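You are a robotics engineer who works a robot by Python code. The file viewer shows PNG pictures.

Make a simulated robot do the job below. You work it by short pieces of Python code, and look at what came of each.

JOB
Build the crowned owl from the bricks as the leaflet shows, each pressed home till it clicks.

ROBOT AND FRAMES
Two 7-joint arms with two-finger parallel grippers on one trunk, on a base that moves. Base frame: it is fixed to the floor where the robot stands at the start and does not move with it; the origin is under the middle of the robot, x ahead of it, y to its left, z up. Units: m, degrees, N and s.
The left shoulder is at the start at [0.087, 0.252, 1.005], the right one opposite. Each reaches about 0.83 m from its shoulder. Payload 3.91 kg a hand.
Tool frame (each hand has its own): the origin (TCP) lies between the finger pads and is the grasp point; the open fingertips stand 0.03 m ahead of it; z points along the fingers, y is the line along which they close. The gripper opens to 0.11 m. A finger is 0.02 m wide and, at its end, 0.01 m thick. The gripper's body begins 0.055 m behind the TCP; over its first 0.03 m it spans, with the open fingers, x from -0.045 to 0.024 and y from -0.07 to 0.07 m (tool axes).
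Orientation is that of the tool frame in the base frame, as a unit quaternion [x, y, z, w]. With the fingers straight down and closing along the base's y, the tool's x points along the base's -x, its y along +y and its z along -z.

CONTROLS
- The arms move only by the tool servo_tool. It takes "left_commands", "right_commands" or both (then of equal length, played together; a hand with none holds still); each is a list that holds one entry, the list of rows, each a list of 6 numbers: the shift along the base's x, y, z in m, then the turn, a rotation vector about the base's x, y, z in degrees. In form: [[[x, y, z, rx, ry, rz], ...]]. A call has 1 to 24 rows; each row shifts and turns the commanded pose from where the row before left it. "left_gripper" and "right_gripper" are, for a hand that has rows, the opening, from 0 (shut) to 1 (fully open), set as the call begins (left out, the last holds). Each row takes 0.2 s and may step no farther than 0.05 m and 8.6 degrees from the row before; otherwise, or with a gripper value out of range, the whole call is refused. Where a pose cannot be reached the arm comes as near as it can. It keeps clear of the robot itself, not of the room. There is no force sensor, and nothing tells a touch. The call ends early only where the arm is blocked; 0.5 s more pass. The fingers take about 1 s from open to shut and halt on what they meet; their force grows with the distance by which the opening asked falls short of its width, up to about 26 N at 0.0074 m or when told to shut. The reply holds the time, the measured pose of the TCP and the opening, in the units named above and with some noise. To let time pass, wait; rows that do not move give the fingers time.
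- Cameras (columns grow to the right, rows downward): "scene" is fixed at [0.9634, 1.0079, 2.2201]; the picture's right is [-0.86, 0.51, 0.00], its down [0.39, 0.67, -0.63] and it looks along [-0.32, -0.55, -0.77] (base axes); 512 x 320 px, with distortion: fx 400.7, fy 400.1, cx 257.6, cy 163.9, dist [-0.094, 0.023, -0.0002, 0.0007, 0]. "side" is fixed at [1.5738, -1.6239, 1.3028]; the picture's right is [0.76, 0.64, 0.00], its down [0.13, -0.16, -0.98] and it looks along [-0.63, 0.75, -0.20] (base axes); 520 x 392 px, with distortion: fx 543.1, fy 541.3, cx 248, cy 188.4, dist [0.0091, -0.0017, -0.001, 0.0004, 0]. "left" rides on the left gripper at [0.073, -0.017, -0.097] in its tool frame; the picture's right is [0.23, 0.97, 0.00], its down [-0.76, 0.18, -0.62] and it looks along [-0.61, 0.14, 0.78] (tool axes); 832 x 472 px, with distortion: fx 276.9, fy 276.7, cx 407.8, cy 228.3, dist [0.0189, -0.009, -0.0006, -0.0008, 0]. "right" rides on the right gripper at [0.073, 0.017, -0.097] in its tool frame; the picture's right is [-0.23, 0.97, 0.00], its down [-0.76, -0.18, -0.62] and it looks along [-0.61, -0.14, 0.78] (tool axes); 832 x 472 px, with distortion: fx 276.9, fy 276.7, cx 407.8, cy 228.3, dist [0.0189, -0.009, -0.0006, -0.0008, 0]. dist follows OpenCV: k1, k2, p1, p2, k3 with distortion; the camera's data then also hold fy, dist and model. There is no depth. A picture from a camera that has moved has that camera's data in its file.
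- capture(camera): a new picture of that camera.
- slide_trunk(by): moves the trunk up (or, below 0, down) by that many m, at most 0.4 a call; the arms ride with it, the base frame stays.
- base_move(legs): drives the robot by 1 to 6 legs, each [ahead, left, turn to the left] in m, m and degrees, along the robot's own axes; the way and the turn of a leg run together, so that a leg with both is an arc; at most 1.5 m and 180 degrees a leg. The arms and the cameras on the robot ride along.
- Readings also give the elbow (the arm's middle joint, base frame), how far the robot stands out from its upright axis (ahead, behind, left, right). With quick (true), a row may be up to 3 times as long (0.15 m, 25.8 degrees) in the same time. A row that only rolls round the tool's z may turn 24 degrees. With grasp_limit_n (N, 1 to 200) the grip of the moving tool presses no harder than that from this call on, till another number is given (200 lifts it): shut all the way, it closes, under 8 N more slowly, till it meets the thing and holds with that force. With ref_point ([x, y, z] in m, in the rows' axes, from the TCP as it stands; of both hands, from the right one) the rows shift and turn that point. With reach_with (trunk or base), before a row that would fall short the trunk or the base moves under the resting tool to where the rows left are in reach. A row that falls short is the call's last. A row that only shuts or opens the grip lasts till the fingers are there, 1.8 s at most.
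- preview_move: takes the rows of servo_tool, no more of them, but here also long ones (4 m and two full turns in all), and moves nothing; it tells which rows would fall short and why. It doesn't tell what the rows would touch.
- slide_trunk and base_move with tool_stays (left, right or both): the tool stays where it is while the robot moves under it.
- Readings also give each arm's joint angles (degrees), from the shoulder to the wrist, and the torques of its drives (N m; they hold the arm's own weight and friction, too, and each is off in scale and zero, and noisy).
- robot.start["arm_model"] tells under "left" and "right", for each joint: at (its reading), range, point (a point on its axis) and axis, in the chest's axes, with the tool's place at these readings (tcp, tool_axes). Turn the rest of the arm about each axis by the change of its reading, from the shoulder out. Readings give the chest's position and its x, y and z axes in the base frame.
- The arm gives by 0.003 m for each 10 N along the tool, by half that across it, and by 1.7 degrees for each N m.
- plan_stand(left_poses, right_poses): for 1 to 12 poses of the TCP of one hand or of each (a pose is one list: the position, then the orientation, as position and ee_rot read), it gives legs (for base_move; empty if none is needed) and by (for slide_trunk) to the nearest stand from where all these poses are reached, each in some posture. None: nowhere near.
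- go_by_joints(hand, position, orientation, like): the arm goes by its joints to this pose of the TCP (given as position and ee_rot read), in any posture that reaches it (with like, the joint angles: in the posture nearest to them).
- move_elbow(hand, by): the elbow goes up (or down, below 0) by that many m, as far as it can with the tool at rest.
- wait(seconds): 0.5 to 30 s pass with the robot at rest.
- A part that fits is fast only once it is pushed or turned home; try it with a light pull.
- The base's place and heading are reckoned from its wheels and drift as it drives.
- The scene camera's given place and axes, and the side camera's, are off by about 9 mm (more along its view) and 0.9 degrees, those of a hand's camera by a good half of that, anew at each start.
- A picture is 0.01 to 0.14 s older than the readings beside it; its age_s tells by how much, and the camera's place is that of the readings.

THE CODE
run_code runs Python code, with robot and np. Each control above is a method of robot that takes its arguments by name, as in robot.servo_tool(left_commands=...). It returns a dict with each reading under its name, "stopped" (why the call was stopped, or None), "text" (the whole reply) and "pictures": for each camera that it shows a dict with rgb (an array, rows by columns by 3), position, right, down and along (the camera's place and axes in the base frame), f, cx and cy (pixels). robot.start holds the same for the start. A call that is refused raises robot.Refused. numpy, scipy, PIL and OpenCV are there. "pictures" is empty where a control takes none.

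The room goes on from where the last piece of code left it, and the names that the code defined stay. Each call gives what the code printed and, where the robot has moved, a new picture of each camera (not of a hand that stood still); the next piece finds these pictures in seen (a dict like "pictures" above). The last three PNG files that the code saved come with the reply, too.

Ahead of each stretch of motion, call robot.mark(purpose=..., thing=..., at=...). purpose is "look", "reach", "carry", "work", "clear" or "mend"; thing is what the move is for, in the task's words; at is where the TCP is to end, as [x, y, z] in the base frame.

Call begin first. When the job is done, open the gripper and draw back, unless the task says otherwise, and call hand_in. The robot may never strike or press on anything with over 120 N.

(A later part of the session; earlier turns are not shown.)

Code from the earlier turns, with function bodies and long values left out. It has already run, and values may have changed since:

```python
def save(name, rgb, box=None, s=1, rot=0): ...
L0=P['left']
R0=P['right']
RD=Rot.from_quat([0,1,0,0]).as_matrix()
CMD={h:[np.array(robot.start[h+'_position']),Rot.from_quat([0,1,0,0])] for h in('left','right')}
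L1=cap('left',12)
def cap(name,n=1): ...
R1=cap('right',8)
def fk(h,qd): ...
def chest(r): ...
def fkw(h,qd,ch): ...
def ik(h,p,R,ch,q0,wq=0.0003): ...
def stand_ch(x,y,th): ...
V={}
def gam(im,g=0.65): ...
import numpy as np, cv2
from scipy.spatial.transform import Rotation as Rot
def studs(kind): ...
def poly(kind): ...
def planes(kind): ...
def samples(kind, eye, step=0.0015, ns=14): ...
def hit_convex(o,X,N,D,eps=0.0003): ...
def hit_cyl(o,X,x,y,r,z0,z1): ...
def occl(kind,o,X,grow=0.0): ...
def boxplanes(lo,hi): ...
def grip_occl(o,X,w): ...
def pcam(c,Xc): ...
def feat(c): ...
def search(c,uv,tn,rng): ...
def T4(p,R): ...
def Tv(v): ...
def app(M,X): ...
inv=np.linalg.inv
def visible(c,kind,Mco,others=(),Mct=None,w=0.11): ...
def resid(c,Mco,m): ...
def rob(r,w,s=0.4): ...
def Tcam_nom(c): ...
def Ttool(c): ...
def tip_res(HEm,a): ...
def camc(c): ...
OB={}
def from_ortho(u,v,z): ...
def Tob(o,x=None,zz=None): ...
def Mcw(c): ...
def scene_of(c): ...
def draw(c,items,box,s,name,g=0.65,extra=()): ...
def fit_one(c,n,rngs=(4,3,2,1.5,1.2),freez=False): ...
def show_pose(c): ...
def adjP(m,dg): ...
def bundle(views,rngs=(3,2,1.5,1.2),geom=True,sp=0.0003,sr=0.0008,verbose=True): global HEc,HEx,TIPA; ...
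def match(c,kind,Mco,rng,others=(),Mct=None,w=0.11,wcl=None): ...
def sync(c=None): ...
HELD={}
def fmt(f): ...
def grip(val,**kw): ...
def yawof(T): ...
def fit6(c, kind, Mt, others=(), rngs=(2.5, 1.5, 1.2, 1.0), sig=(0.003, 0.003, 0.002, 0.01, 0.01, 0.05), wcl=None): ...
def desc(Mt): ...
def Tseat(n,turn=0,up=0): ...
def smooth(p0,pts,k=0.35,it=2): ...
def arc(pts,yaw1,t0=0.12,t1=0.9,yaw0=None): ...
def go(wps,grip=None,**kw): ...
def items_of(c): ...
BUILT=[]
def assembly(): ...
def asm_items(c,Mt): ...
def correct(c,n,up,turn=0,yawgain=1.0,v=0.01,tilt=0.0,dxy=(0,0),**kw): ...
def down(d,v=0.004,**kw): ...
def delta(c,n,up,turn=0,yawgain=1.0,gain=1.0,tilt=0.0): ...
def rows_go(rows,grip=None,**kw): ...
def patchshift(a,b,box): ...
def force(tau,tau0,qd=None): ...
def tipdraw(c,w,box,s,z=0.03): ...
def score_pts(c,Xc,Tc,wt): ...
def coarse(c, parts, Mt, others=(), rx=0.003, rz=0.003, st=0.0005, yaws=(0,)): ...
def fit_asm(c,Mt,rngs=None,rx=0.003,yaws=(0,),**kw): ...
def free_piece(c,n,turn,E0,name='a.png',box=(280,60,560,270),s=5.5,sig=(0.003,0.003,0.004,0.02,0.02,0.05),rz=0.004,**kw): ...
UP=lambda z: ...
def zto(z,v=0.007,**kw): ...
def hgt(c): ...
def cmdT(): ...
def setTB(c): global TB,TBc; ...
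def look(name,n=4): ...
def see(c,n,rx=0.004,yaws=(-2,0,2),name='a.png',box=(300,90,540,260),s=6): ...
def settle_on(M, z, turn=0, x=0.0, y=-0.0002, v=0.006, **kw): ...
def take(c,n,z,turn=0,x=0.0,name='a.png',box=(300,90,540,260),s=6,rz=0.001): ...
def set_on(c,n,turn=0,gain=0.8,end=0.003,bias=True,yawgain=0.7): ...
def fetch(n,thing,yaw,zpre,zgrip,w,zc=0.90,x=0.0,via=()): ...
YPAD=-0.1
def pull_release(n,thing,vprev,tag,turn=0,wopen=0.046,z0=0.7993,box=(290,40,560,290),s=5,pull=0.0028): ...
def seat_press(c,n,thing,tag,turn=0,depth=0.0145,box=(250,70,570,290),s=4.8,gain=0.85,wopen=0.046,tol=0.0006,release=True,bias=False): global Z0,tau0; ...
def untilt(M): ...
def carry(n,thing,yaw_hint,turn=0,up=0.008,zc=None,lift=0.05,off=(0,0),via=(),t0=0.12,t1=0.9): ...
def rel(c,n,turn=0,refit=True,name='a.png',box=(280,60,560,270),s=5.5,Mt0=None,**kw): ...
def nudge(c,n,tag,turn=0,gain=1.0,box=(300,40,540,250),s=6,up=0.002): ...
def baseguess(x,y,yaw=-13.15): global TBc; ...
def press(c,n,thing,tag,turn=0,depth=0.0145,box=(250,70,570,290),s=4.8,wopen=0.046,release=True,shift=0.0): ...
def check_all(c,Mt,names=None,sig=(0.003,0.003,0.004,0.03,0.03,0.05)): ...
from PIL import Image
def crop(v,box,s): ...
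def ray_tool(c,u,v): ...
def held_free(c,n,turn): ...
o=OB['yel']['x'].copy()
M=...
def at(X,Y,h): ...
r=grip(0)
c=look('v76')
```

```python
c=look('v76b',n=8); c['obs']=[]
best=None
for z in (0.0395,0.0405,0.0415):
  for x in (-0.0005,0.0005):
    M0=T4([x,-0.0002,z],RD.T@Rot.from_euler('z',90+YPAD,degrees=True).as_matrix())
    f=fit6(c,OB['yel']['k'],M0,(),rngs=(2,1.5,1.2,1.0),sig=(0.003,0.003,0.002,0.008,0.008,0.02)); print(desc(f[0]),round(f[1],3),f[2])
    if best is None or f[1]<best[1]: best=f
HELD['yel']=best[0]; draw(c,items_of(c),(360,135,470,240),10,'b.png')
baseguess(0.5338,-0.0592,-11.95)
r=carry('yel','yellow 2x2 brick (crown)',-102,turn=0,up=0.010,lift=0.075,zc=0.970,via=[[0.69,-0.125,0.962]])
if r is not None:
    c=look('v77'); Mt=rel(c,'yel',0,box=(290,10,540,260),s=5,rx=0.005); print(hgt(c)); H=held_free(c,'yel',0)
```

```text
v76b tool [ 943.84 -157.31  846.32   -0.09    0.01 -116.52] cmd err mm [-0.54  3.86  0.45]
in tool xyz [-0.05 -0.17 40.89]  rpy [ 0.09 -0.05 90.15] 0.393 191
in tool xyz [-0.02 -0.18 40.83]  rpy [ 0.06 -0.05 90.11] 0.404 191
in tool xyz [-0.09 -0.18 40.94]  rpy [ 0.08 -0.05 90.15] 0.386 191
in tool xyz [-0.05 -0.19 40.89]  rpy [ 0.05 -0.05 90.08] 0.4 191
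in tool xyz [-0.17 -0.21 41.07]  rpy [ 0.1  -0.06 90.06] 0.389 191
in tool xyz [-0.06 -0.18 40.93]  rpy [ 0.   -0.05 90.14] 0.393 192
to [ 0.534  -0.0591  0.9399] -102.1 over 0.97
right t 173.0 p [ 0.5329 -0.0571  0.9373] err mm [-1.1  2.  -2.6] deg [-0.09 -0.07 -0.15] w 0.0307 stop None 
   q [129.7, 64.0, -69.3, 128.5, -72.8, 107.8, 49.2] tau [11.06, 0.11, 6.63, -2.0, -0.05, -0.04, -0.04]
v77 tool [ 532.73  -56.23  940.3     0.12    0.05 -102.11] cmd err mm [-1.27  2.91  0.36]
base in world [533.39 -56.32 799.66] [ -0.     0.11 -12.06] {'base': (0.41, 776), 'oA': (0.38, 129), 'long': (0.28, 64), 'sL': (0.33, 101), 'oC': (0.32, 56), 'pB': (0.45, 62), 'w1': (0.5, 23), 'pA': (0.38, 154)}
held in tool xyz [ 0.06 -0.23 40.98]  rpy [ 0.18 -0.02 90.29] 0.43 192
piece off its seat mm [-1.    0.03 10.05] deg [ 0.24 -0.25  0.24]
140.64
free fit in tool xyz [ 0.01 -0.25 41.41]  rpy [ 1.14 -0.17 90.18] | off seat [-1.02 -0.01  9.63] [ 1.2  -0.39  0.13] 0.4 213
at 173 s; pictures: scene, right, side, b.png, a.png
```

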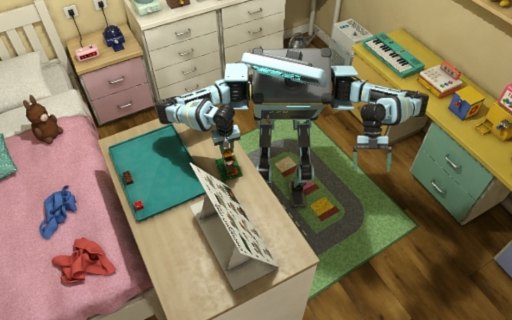

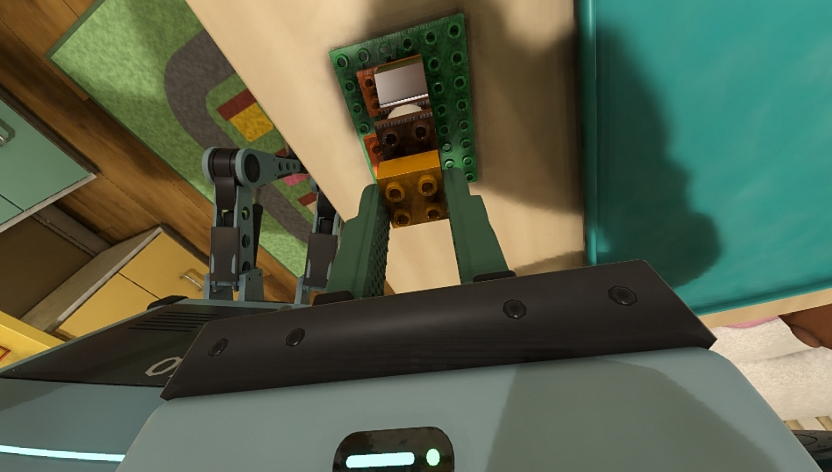

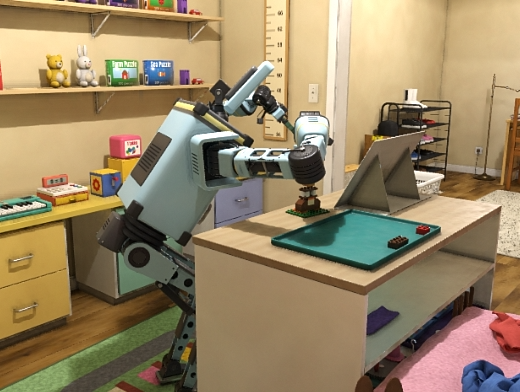

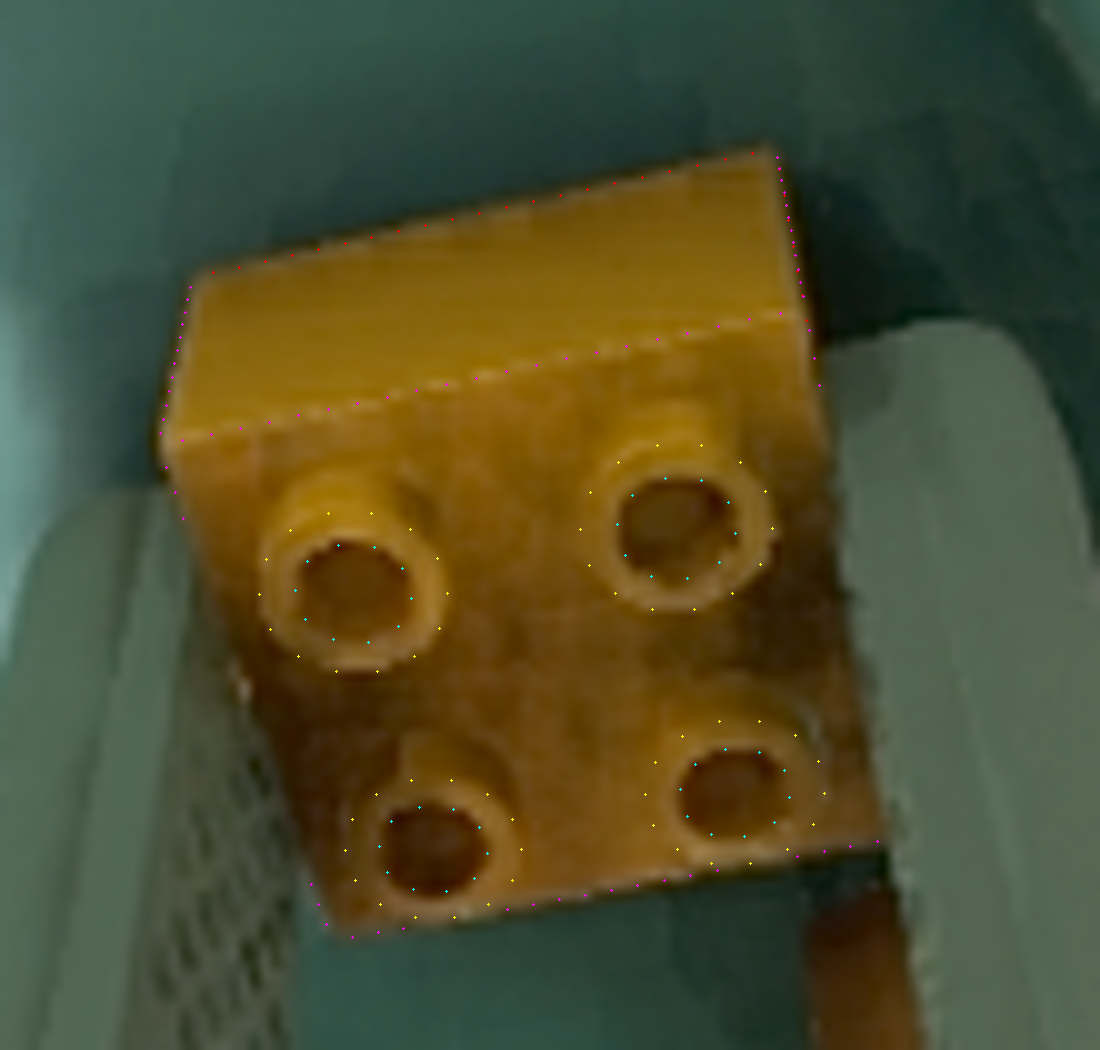

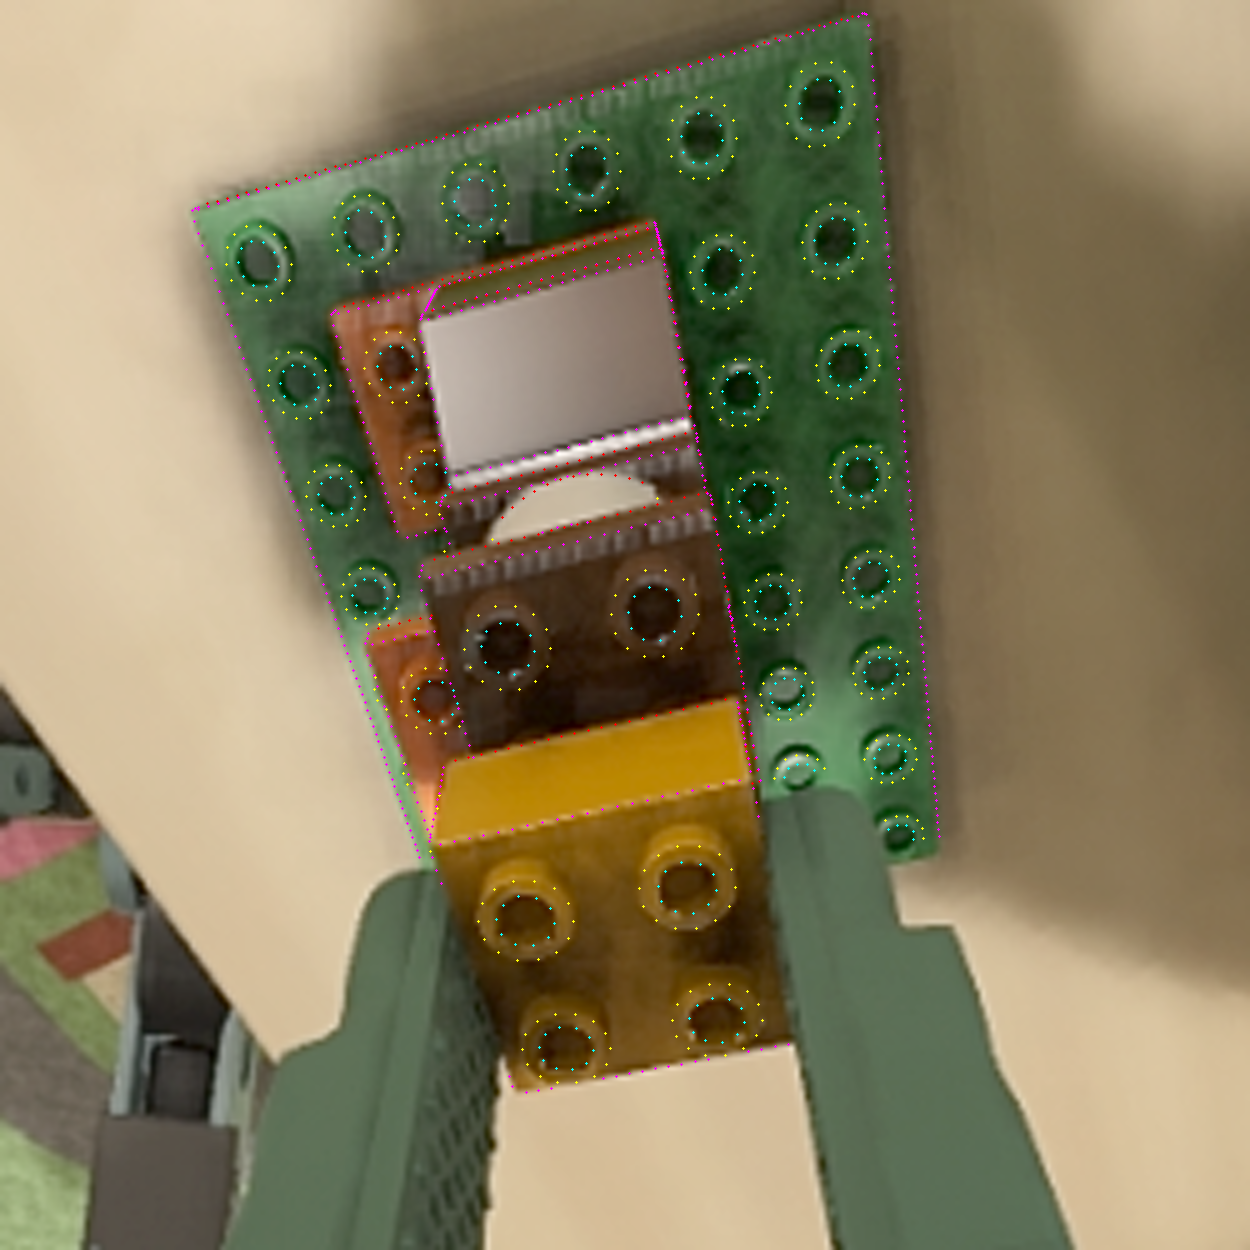

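```python
TB=Ttool(c)@Mt
c=seat_press(c,'yel','yellow 2x2 brick (crown)','v78',turn=0,depth=0.015,box=(290,10,540,260),s=4.8,gain=0.85,wopen=0.056,tol=0.0007)
print(BUILT)
```

```text
shift [ 0.82 -0.21 -4.55] [-0.    0.   -0.17]
right t 173.8 p [ 0.5346 -0.0567  0.9324] err mm [-0.2  2.7 -1. ] deg [-0.11 -0.23  0.02] w 0.0307 stop None 
   q [128.9, 64.6, -69.5, 129.0, -73.7, 107.2, 48.8] tau [10.48, 0.61, 6.46, -1.81, 0.05, 0.06, -0.04]
v78s tool [ 533.07  -55.49  933.19    0.05    0.15 -102.19] cmd err mm [-1.75  3.86 -0.2 ]
base in world [532.4  -54.89 798.52] [  0.01   0.29 -12.1 ] {'base': (0.37, 749), 'oA': (0.39, 146), 'long': (0.26, 80), 'sL': (0.36, 102), 'oC': (0.32, 52), 'pB': (0.38, 76), 'w1': (0.32, 30), 'pA': (0.43, 154)}
held in tool xyz [ 0.05 -0.18 40.99]  rpy [ 0.16 -0.04 90.21] 0.41 193
piece off its seat mm [ 0.16 -0.28  4.08] deg [ 0.31 -0.38  0.11]
set: 134.67 [0.  0.7 1. ]
right t 174.9 p [ 0.5336 -0.059   0.928 ] err mm [-1.2  0.4  9.6] deg [ 0.38 -0.29  0.09] w 0.0306 stop None 
   q [128.0, 64.9, -69.5, 129.4, -74.7, 106.6, 48.6] tau [2.83, -0.08, 0.16, 0.39, 0.13, -0.43, 0.02]
v78h tool [ 532.63  -55.36  929.37    0.16    0.46 -102.13] cmd err mm [-2.19  4.   10.98]
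base in world [532.31 -55.34 798.74] [ -0.05   0.2  -11.98] {'base': (0.38, 738), 'oA': (0.37, 131), 'long': (0.29, 73), 'sL': (0.42, 103), 'oC': (0.36, 52), 'pB': (0.38, 61), 'w1': (0.37, 28), 'pA': (0.36, 168)}
held in tool xyz [-0.13 -0.18 40.96]  rpy [ 0.11 -0.01 90.19] 0.32 189
piece off its seat mm [-0.06  0.17  0.07] deg [ 0.62 -0.36  0.04]
pressed: 130.63 travel 4.04 [ 1.8 -0.8 26.2]
right t 176.0 p [ 0.5344 -0.0575  0.9318] err mm [-0.4  1.9 -0.9] deg [-0.11 -0.23  0.25] w 0.0308 stop None 
   q [129.2, 64.8, -70.8, 129.1, -74.1, 106.4, 48.6] tau [11.56, -0.82, 6.91, -2.22, 0.03, 0.1, 0.05]
v78p tool [ 533.51  -57.36  931.2     0.09   -0.02 -102.07] cmd err mm [-1.31  2.   -1.54]
base in world [532.8  -58.31 800.57] [ -0.38   0.25 -11.95] {'base': (0.39, 738), 'oA': (0.35, 132), 'long': (0.21, 74), 'sL': (0.38, 102), 'oC': (0.34, 51), 'pB': (0.37, 62), 'w1': (0.42, 28), 'pA': (0.48, 194)}
held in tool xyz [-0.21 -0.2  40.95]  rpy [ 0.09 -0.02 90.14] 0.32 193
piece off its seat mm [-0.03  0.26  0.08] deg [ 0.45 -0.35  0.02]
pull: tool over base 130.63 was 130.63 [-0.   0.5 -1.8]
right t 176.5 p [ 0.5323 -0.0553  0.9294] err mm [-2.5  4.1 -0.5] deg [-0.02 -0.16  0.25] w 0.0308 stop None 
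   q [128.9, 64.7, -71.0, 129.3, -74.4, 106.1, 48.7] tau [10.97, 0.42, 6.9, -1.84, -0.06, -0.03, -0.01]
right t 177.3 p [ 0.5324 -0.0554  0.9295] err mm [-2.4  4.  -0.4] deg [-0.02 -0.16  0.25] w 0.0554 stop None 
   q [128.9, 64.7, -71.0, 129.3, -74.4, 106.1, 48.7] tau [10.99, -0.33, 6.47, -1.76, -0.01, 0.06, 0.02]
v78r tool [ 532.8   -55.45  929.72    0.06    0.05 -102.24] cmd err mm [-2.02  3.9  -0.21]
base in world [532.41 -55.73 798.43] [ -0.06   0.2  -12.06] {'base': (0.39, 812), 'oA': (0.37, 142), 'long': (0.22, 77), 'sL': (0.38, 103), 'oC': (0.35, 62), 'pB': (0.45, 78), 'w1': (0.37, 30), 'pA': (0.45, 139)}
piece in tool xyz [-0.22 -0.21 42.  ]  rpy [ 0.58 -0.12 90.03] | off its seat mm [-0.15  0.08 -0.31] deg [ 0.69 -0.38 -0.14] 0.28 250
131.29
TB [ 0.5324 -0.0557  0.7988] -12.06 in cmd frame [ 0.5343 -0.0597  0.7986] -12.1
[('oA', 0), ('oB', 0), ('long', 0), ('cream', 0), ('sR', 0), ('sL', 0), ('oC', 0), ('pB', 0), ('w1', 0), ('w2', 90), ('pA', 0), ('yel', 0)]
at 177 s; pictures: scene, right, side, b.png, a.png
```

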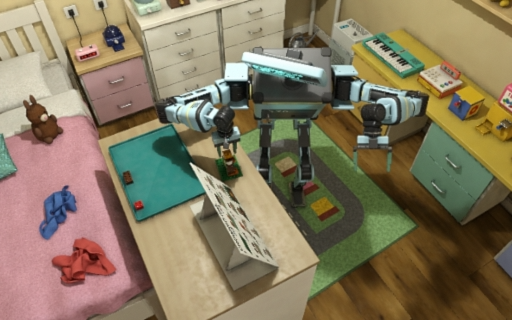

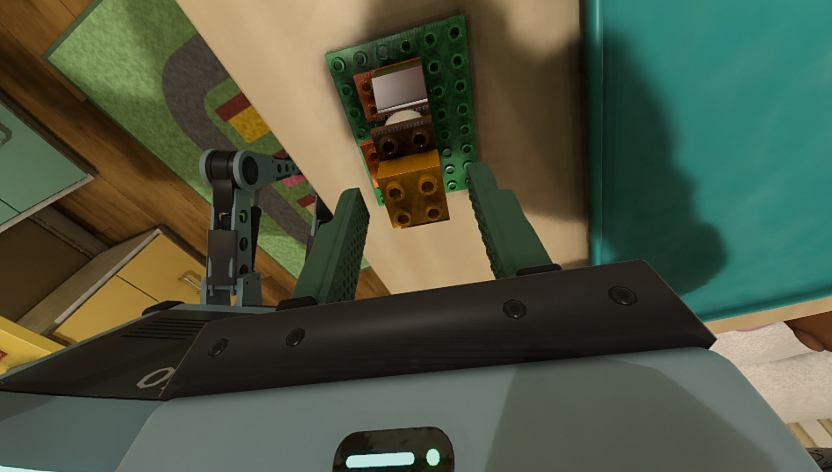

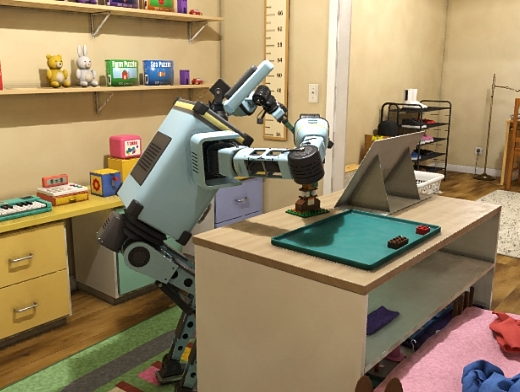

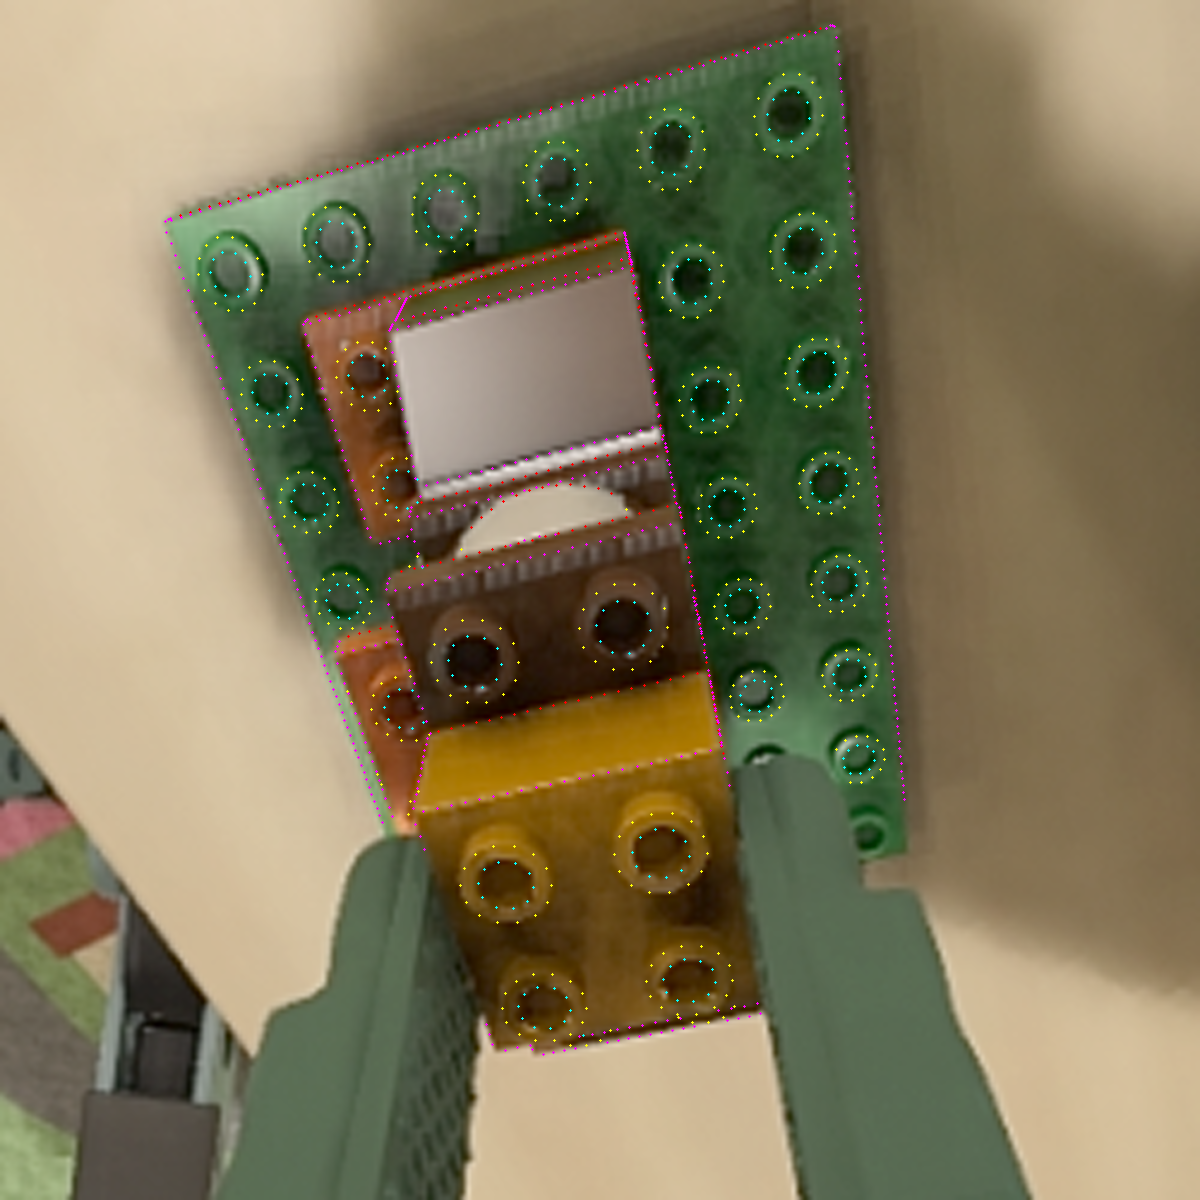

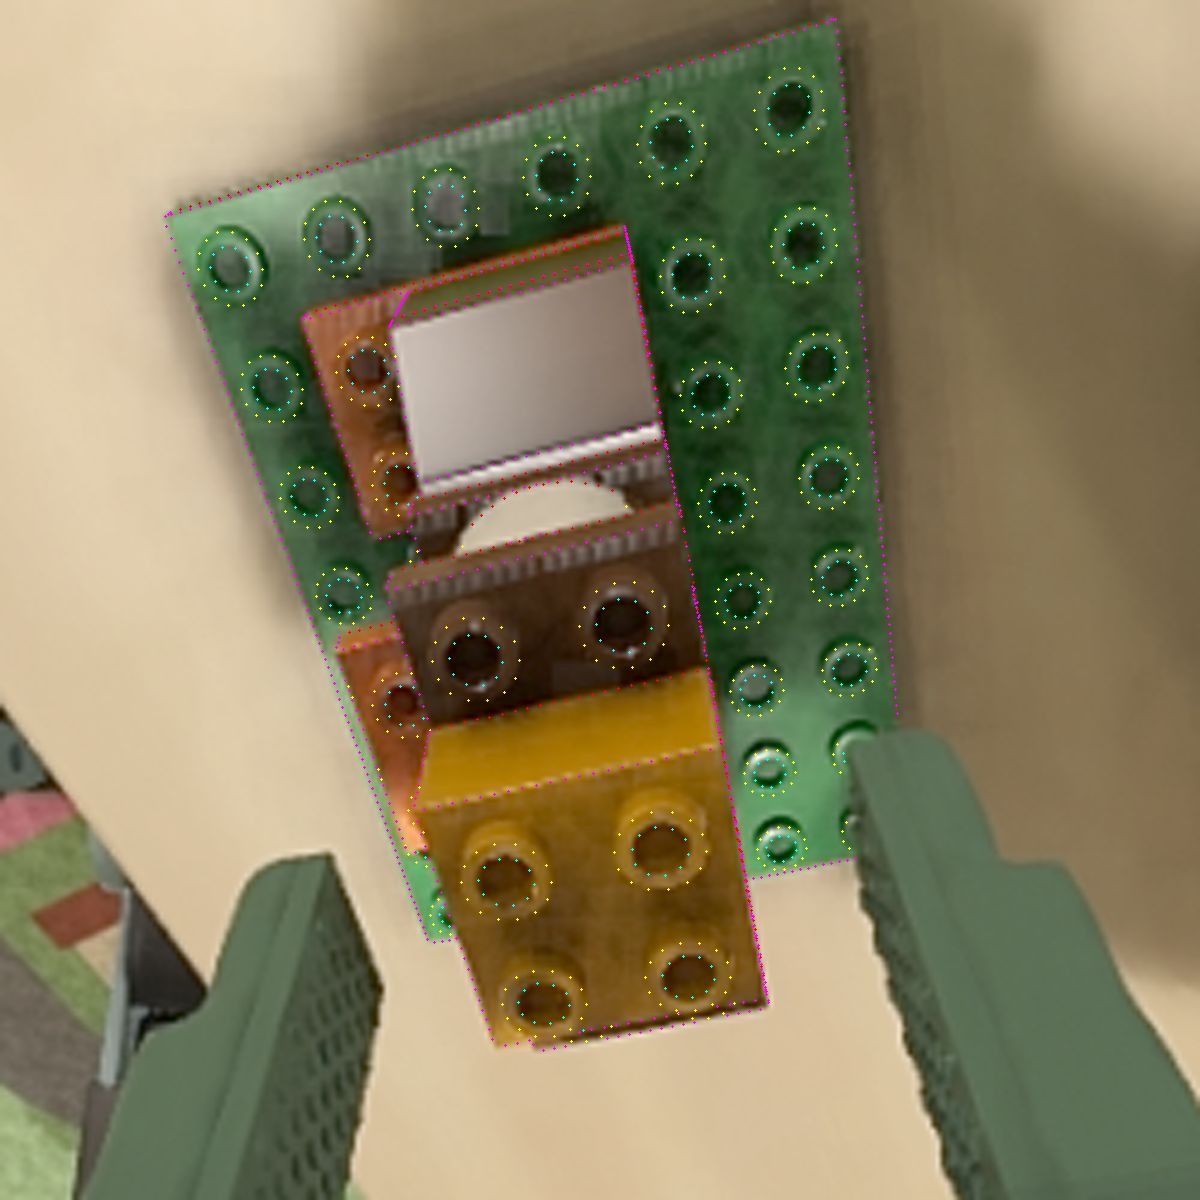

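```python
p0=CMD['right'][0]; g=np.array([0.435,-0.085,1.0])
robot.mark(purpose='clear',thing='finished crowned owl',at=g.tolist())
r=go(arc([[p0[0],p0[1],0.99],g],-102.1),grip=1.0)
if r is not None:
    c=look('v79',n=8); Mt,info=fit_asm(c,inv(Ttool(c))@TB); c['Mt']=Mt; W=Ttool(c)@Mt; print((W[:3,3]*1e3).round(1),round(yawof(W),2),info)
    check_all(c,Mt)
    draw(c,asm_items(c,Mt),(400,0,660,220),6,'a.png'); save('b.png',c['rgb'],(400,0,660,220),6)
    cs=cap('side',8); save('c.png',cs['rgb'],(265,155,355,225),13)
```

```text
right t 178.8 p [ 0.4333 -0.0833  0.9984] err mm [-1.7  1.7 -1.6] deg [ 0.14 -0.18 -0.08] w 0.1097 stop None 
   q [148.5, 53.6, -72.8, 135.1, -54.3, 104.0, 69.8] tau [9.93, -1.44, 5.19, -4.02, -0.03, -0.03, -0.05]
v79 tool [ 433.13  -82.13  999.23    0.13    0.19 -102.27] cmd err mm [-1.87  2.87 -0.77]
[532.6 -56.  798.2] -12.11 {'base': (0.42, 393), 'oA': (0.35, 16), 'oB': (0.55, 102), 'long': (0.3, 37), 'sR': (0.34, 60), 'oC': (0.43, 115), 'pB': (0.3, 67), 'w2': (0.3, 16), 'pA': (0.35, 137), 'yel': (0.31, 176)}
base off mm [0.22 0.   0.13] deg [ 0.6  -0.36 -0.16] 0.4 392
oA off mm [-0.68 -0.29 -0.18] deg [ 0.04 -0.1  -1.02] 0.37 17
oB off mm [-0.28  0.14  0.35] deg [-0.16 -0.51  0.58] 0.49 106
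long off mm [-0.02 -0.13  0.12] deg [0.03 0.19 0.03] 0.27 36
cream ERR 'NoneType' object is not subscriptable
sR off mm [ 0.21 -0.14  0.37] deg [-0.26 -0.6  -0.3 ] 0.22 60
sL ERR 'NoneType' object is not subscriptable
oC off mm [-0.19 -0.14  0.31] deg [-0.33  0.3  -0.19] 0.43 114
pB off mm [-0.08  0.15  0.01] deg [-0.04  0.35  0.26] 0.28 66
w1 ERR 'NoneType' object is not subscriptable
w2 off mm [-0.02  0.07  0.18] deg [ 0.43 -0.03 -0.  ] 0.21 16
pA off mm [ 0.29 -0.05 -0.88] deg [ 0.22 -0.02  0.29] 0.32 140
yel off mm [-0.15  0.15 -0.07] deg [0.38 0.51 0.2 ] 0.28 176
at 179 s; pictures: scene, right, side, a.png, b.png, c.png
```

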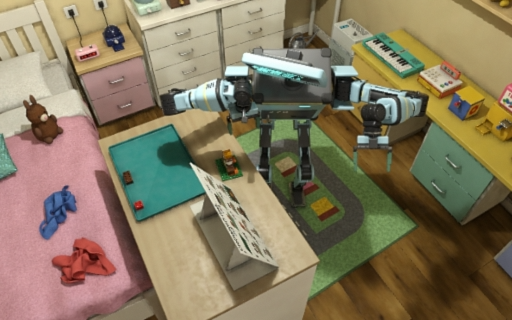

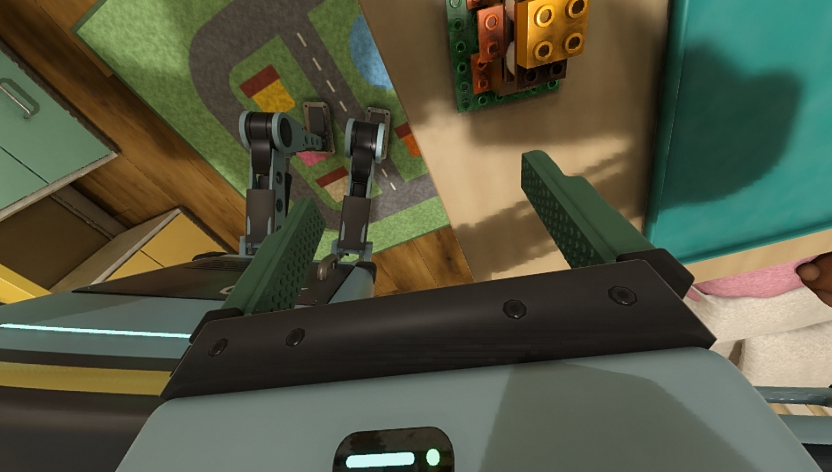

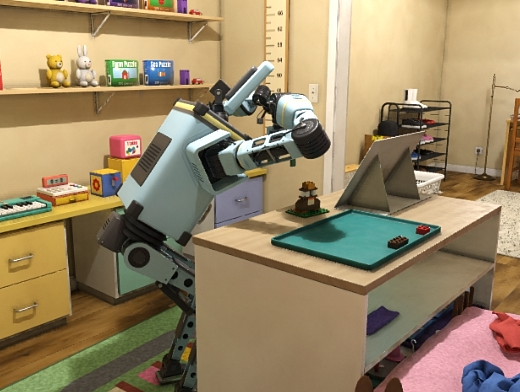

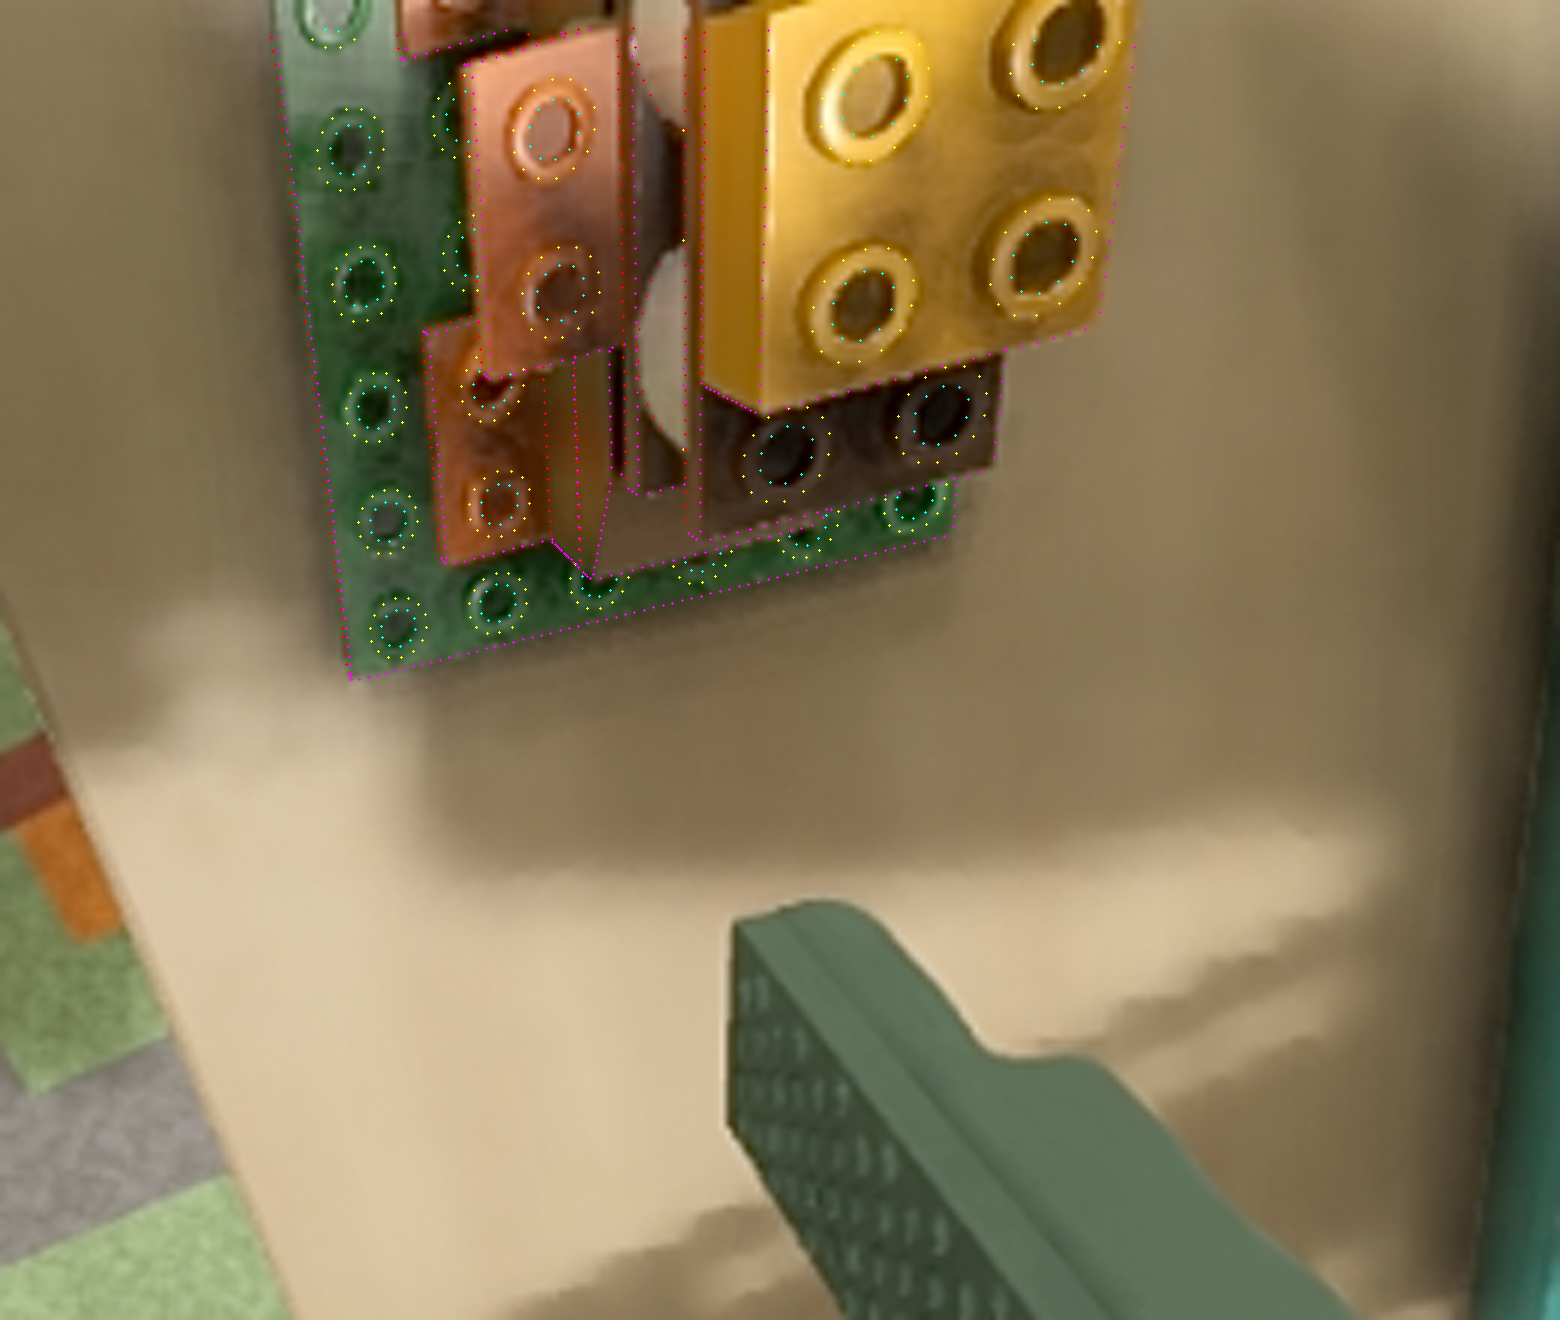

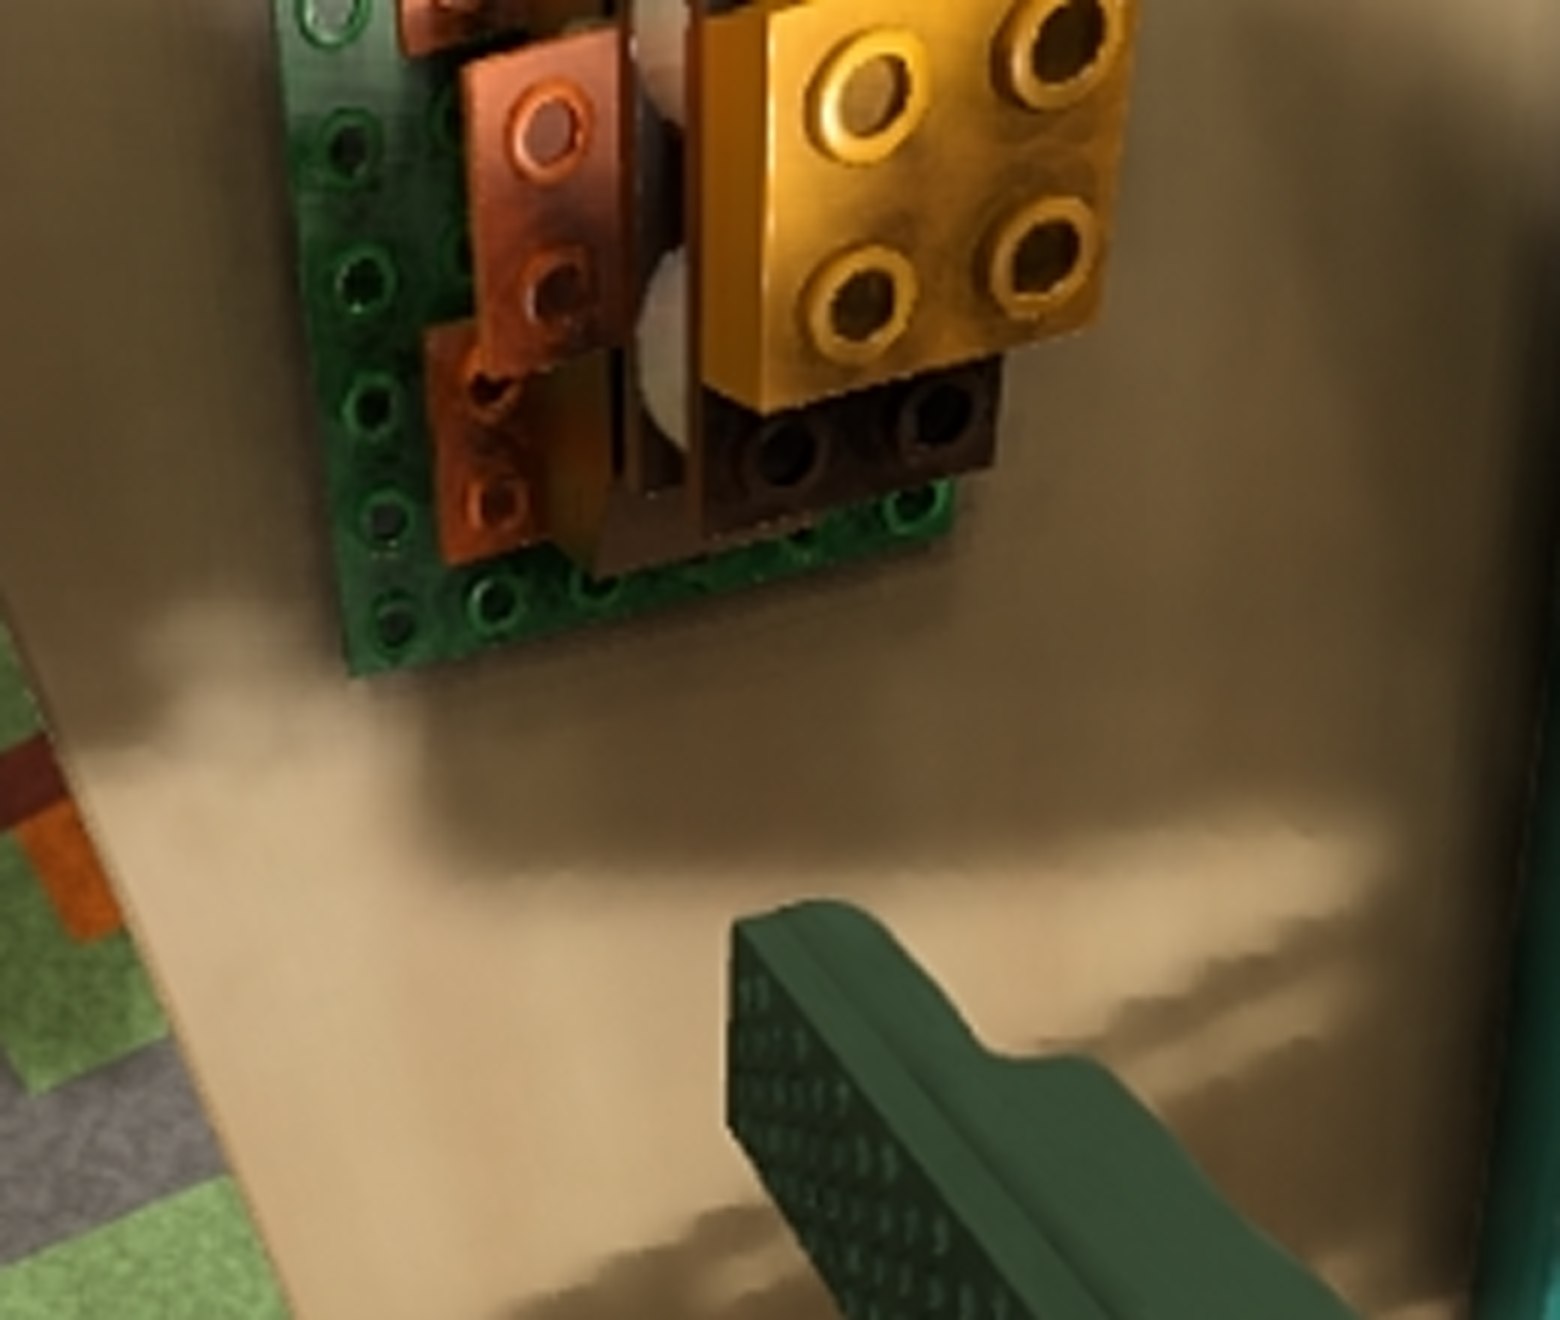

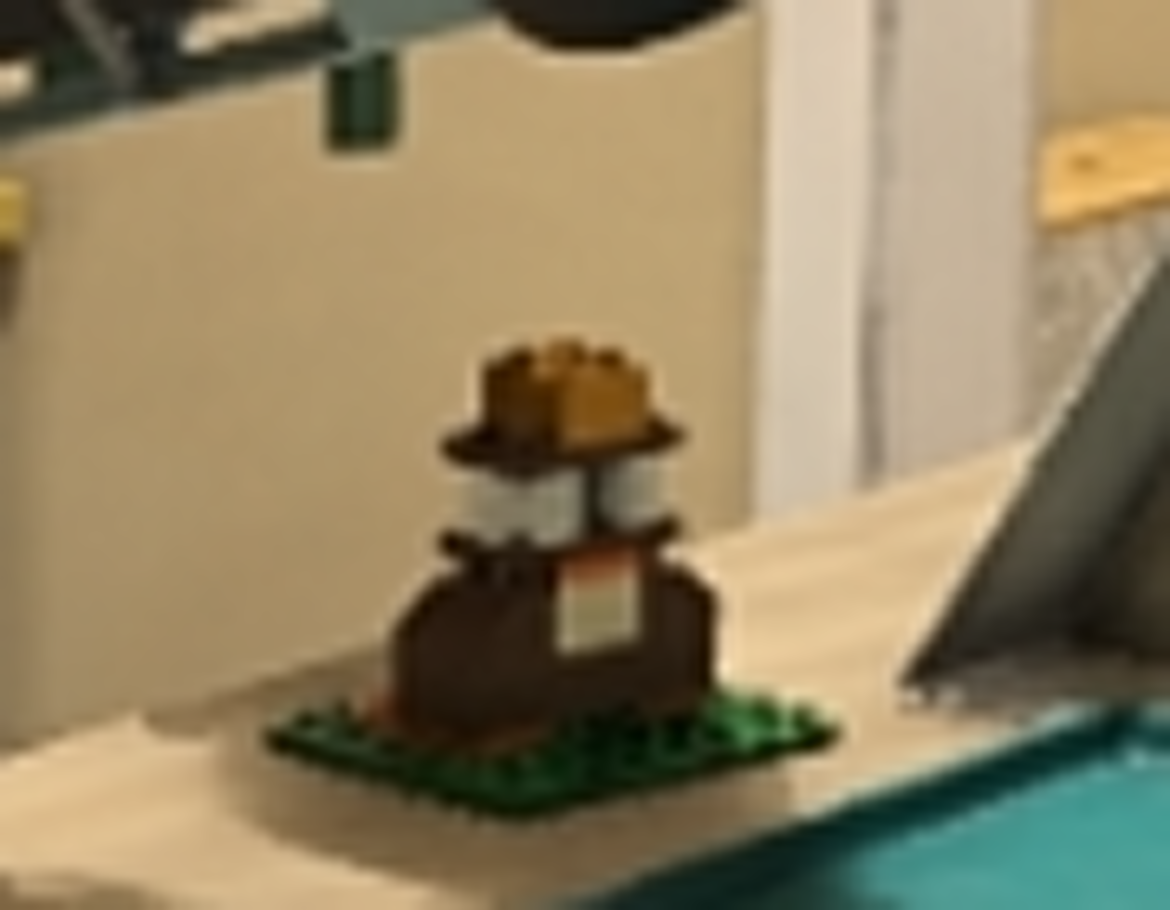

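```python
import glob,os
print(sorted(glob.glob('*.png'),key=os.path.getmtime)); print(list(V)[:12])
cl=cap('left',6); save('a.png',cl['rgb'],(0,0,832,472),1.6)
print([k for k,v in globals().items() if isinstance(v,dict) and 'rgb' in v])
```

```text
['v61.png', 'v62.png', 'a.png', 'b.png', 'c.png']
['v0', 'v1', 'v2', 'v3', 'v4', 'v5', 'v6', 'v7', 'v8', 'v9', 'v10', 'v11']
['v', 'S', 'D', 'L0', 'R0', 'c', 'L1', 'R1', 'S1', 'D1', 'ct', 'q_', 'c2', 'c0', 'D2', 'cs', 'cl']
at 179 s; pictures: a.png
```

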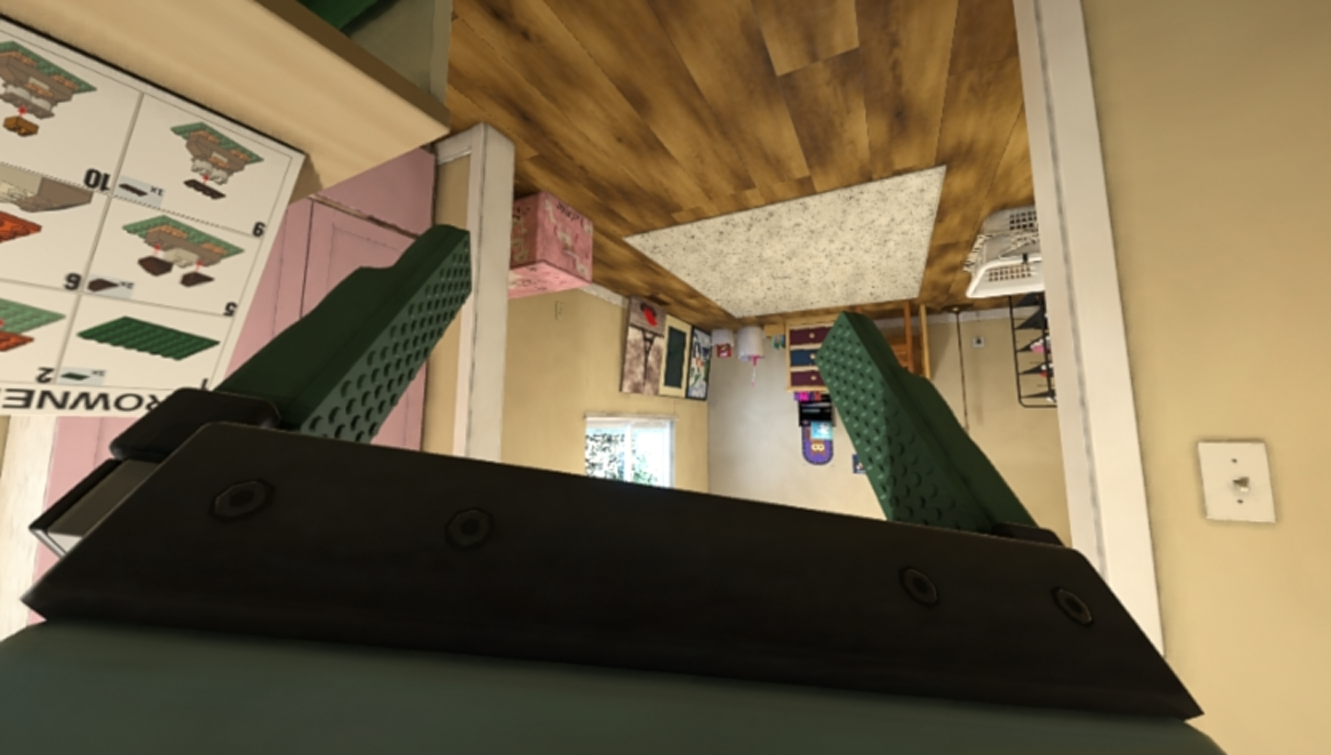

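```python
ims=[np.asarray(v['rgb']).clip(0,255).astype(np.uint8)[::-1,::-1] for v in (L0,R0,L1,R1)]
Image.fromarray(np.vstack([np.hstack(ims[:2]),np.hstack(ims[2:])])).save('a.png')
ims=[np.asarray(V[k]['rgb']).clip(0,255).astype(np.uint8)[::-1,::-1] for k in ('v0','v1','v2','v3')]
Image.fromarray(np.vstack([np.hstack(ims[:2]),np.hstack(ims[2:])])).save('b.png')
```

```text
at 179 s; pictures: a.png, b.png
```

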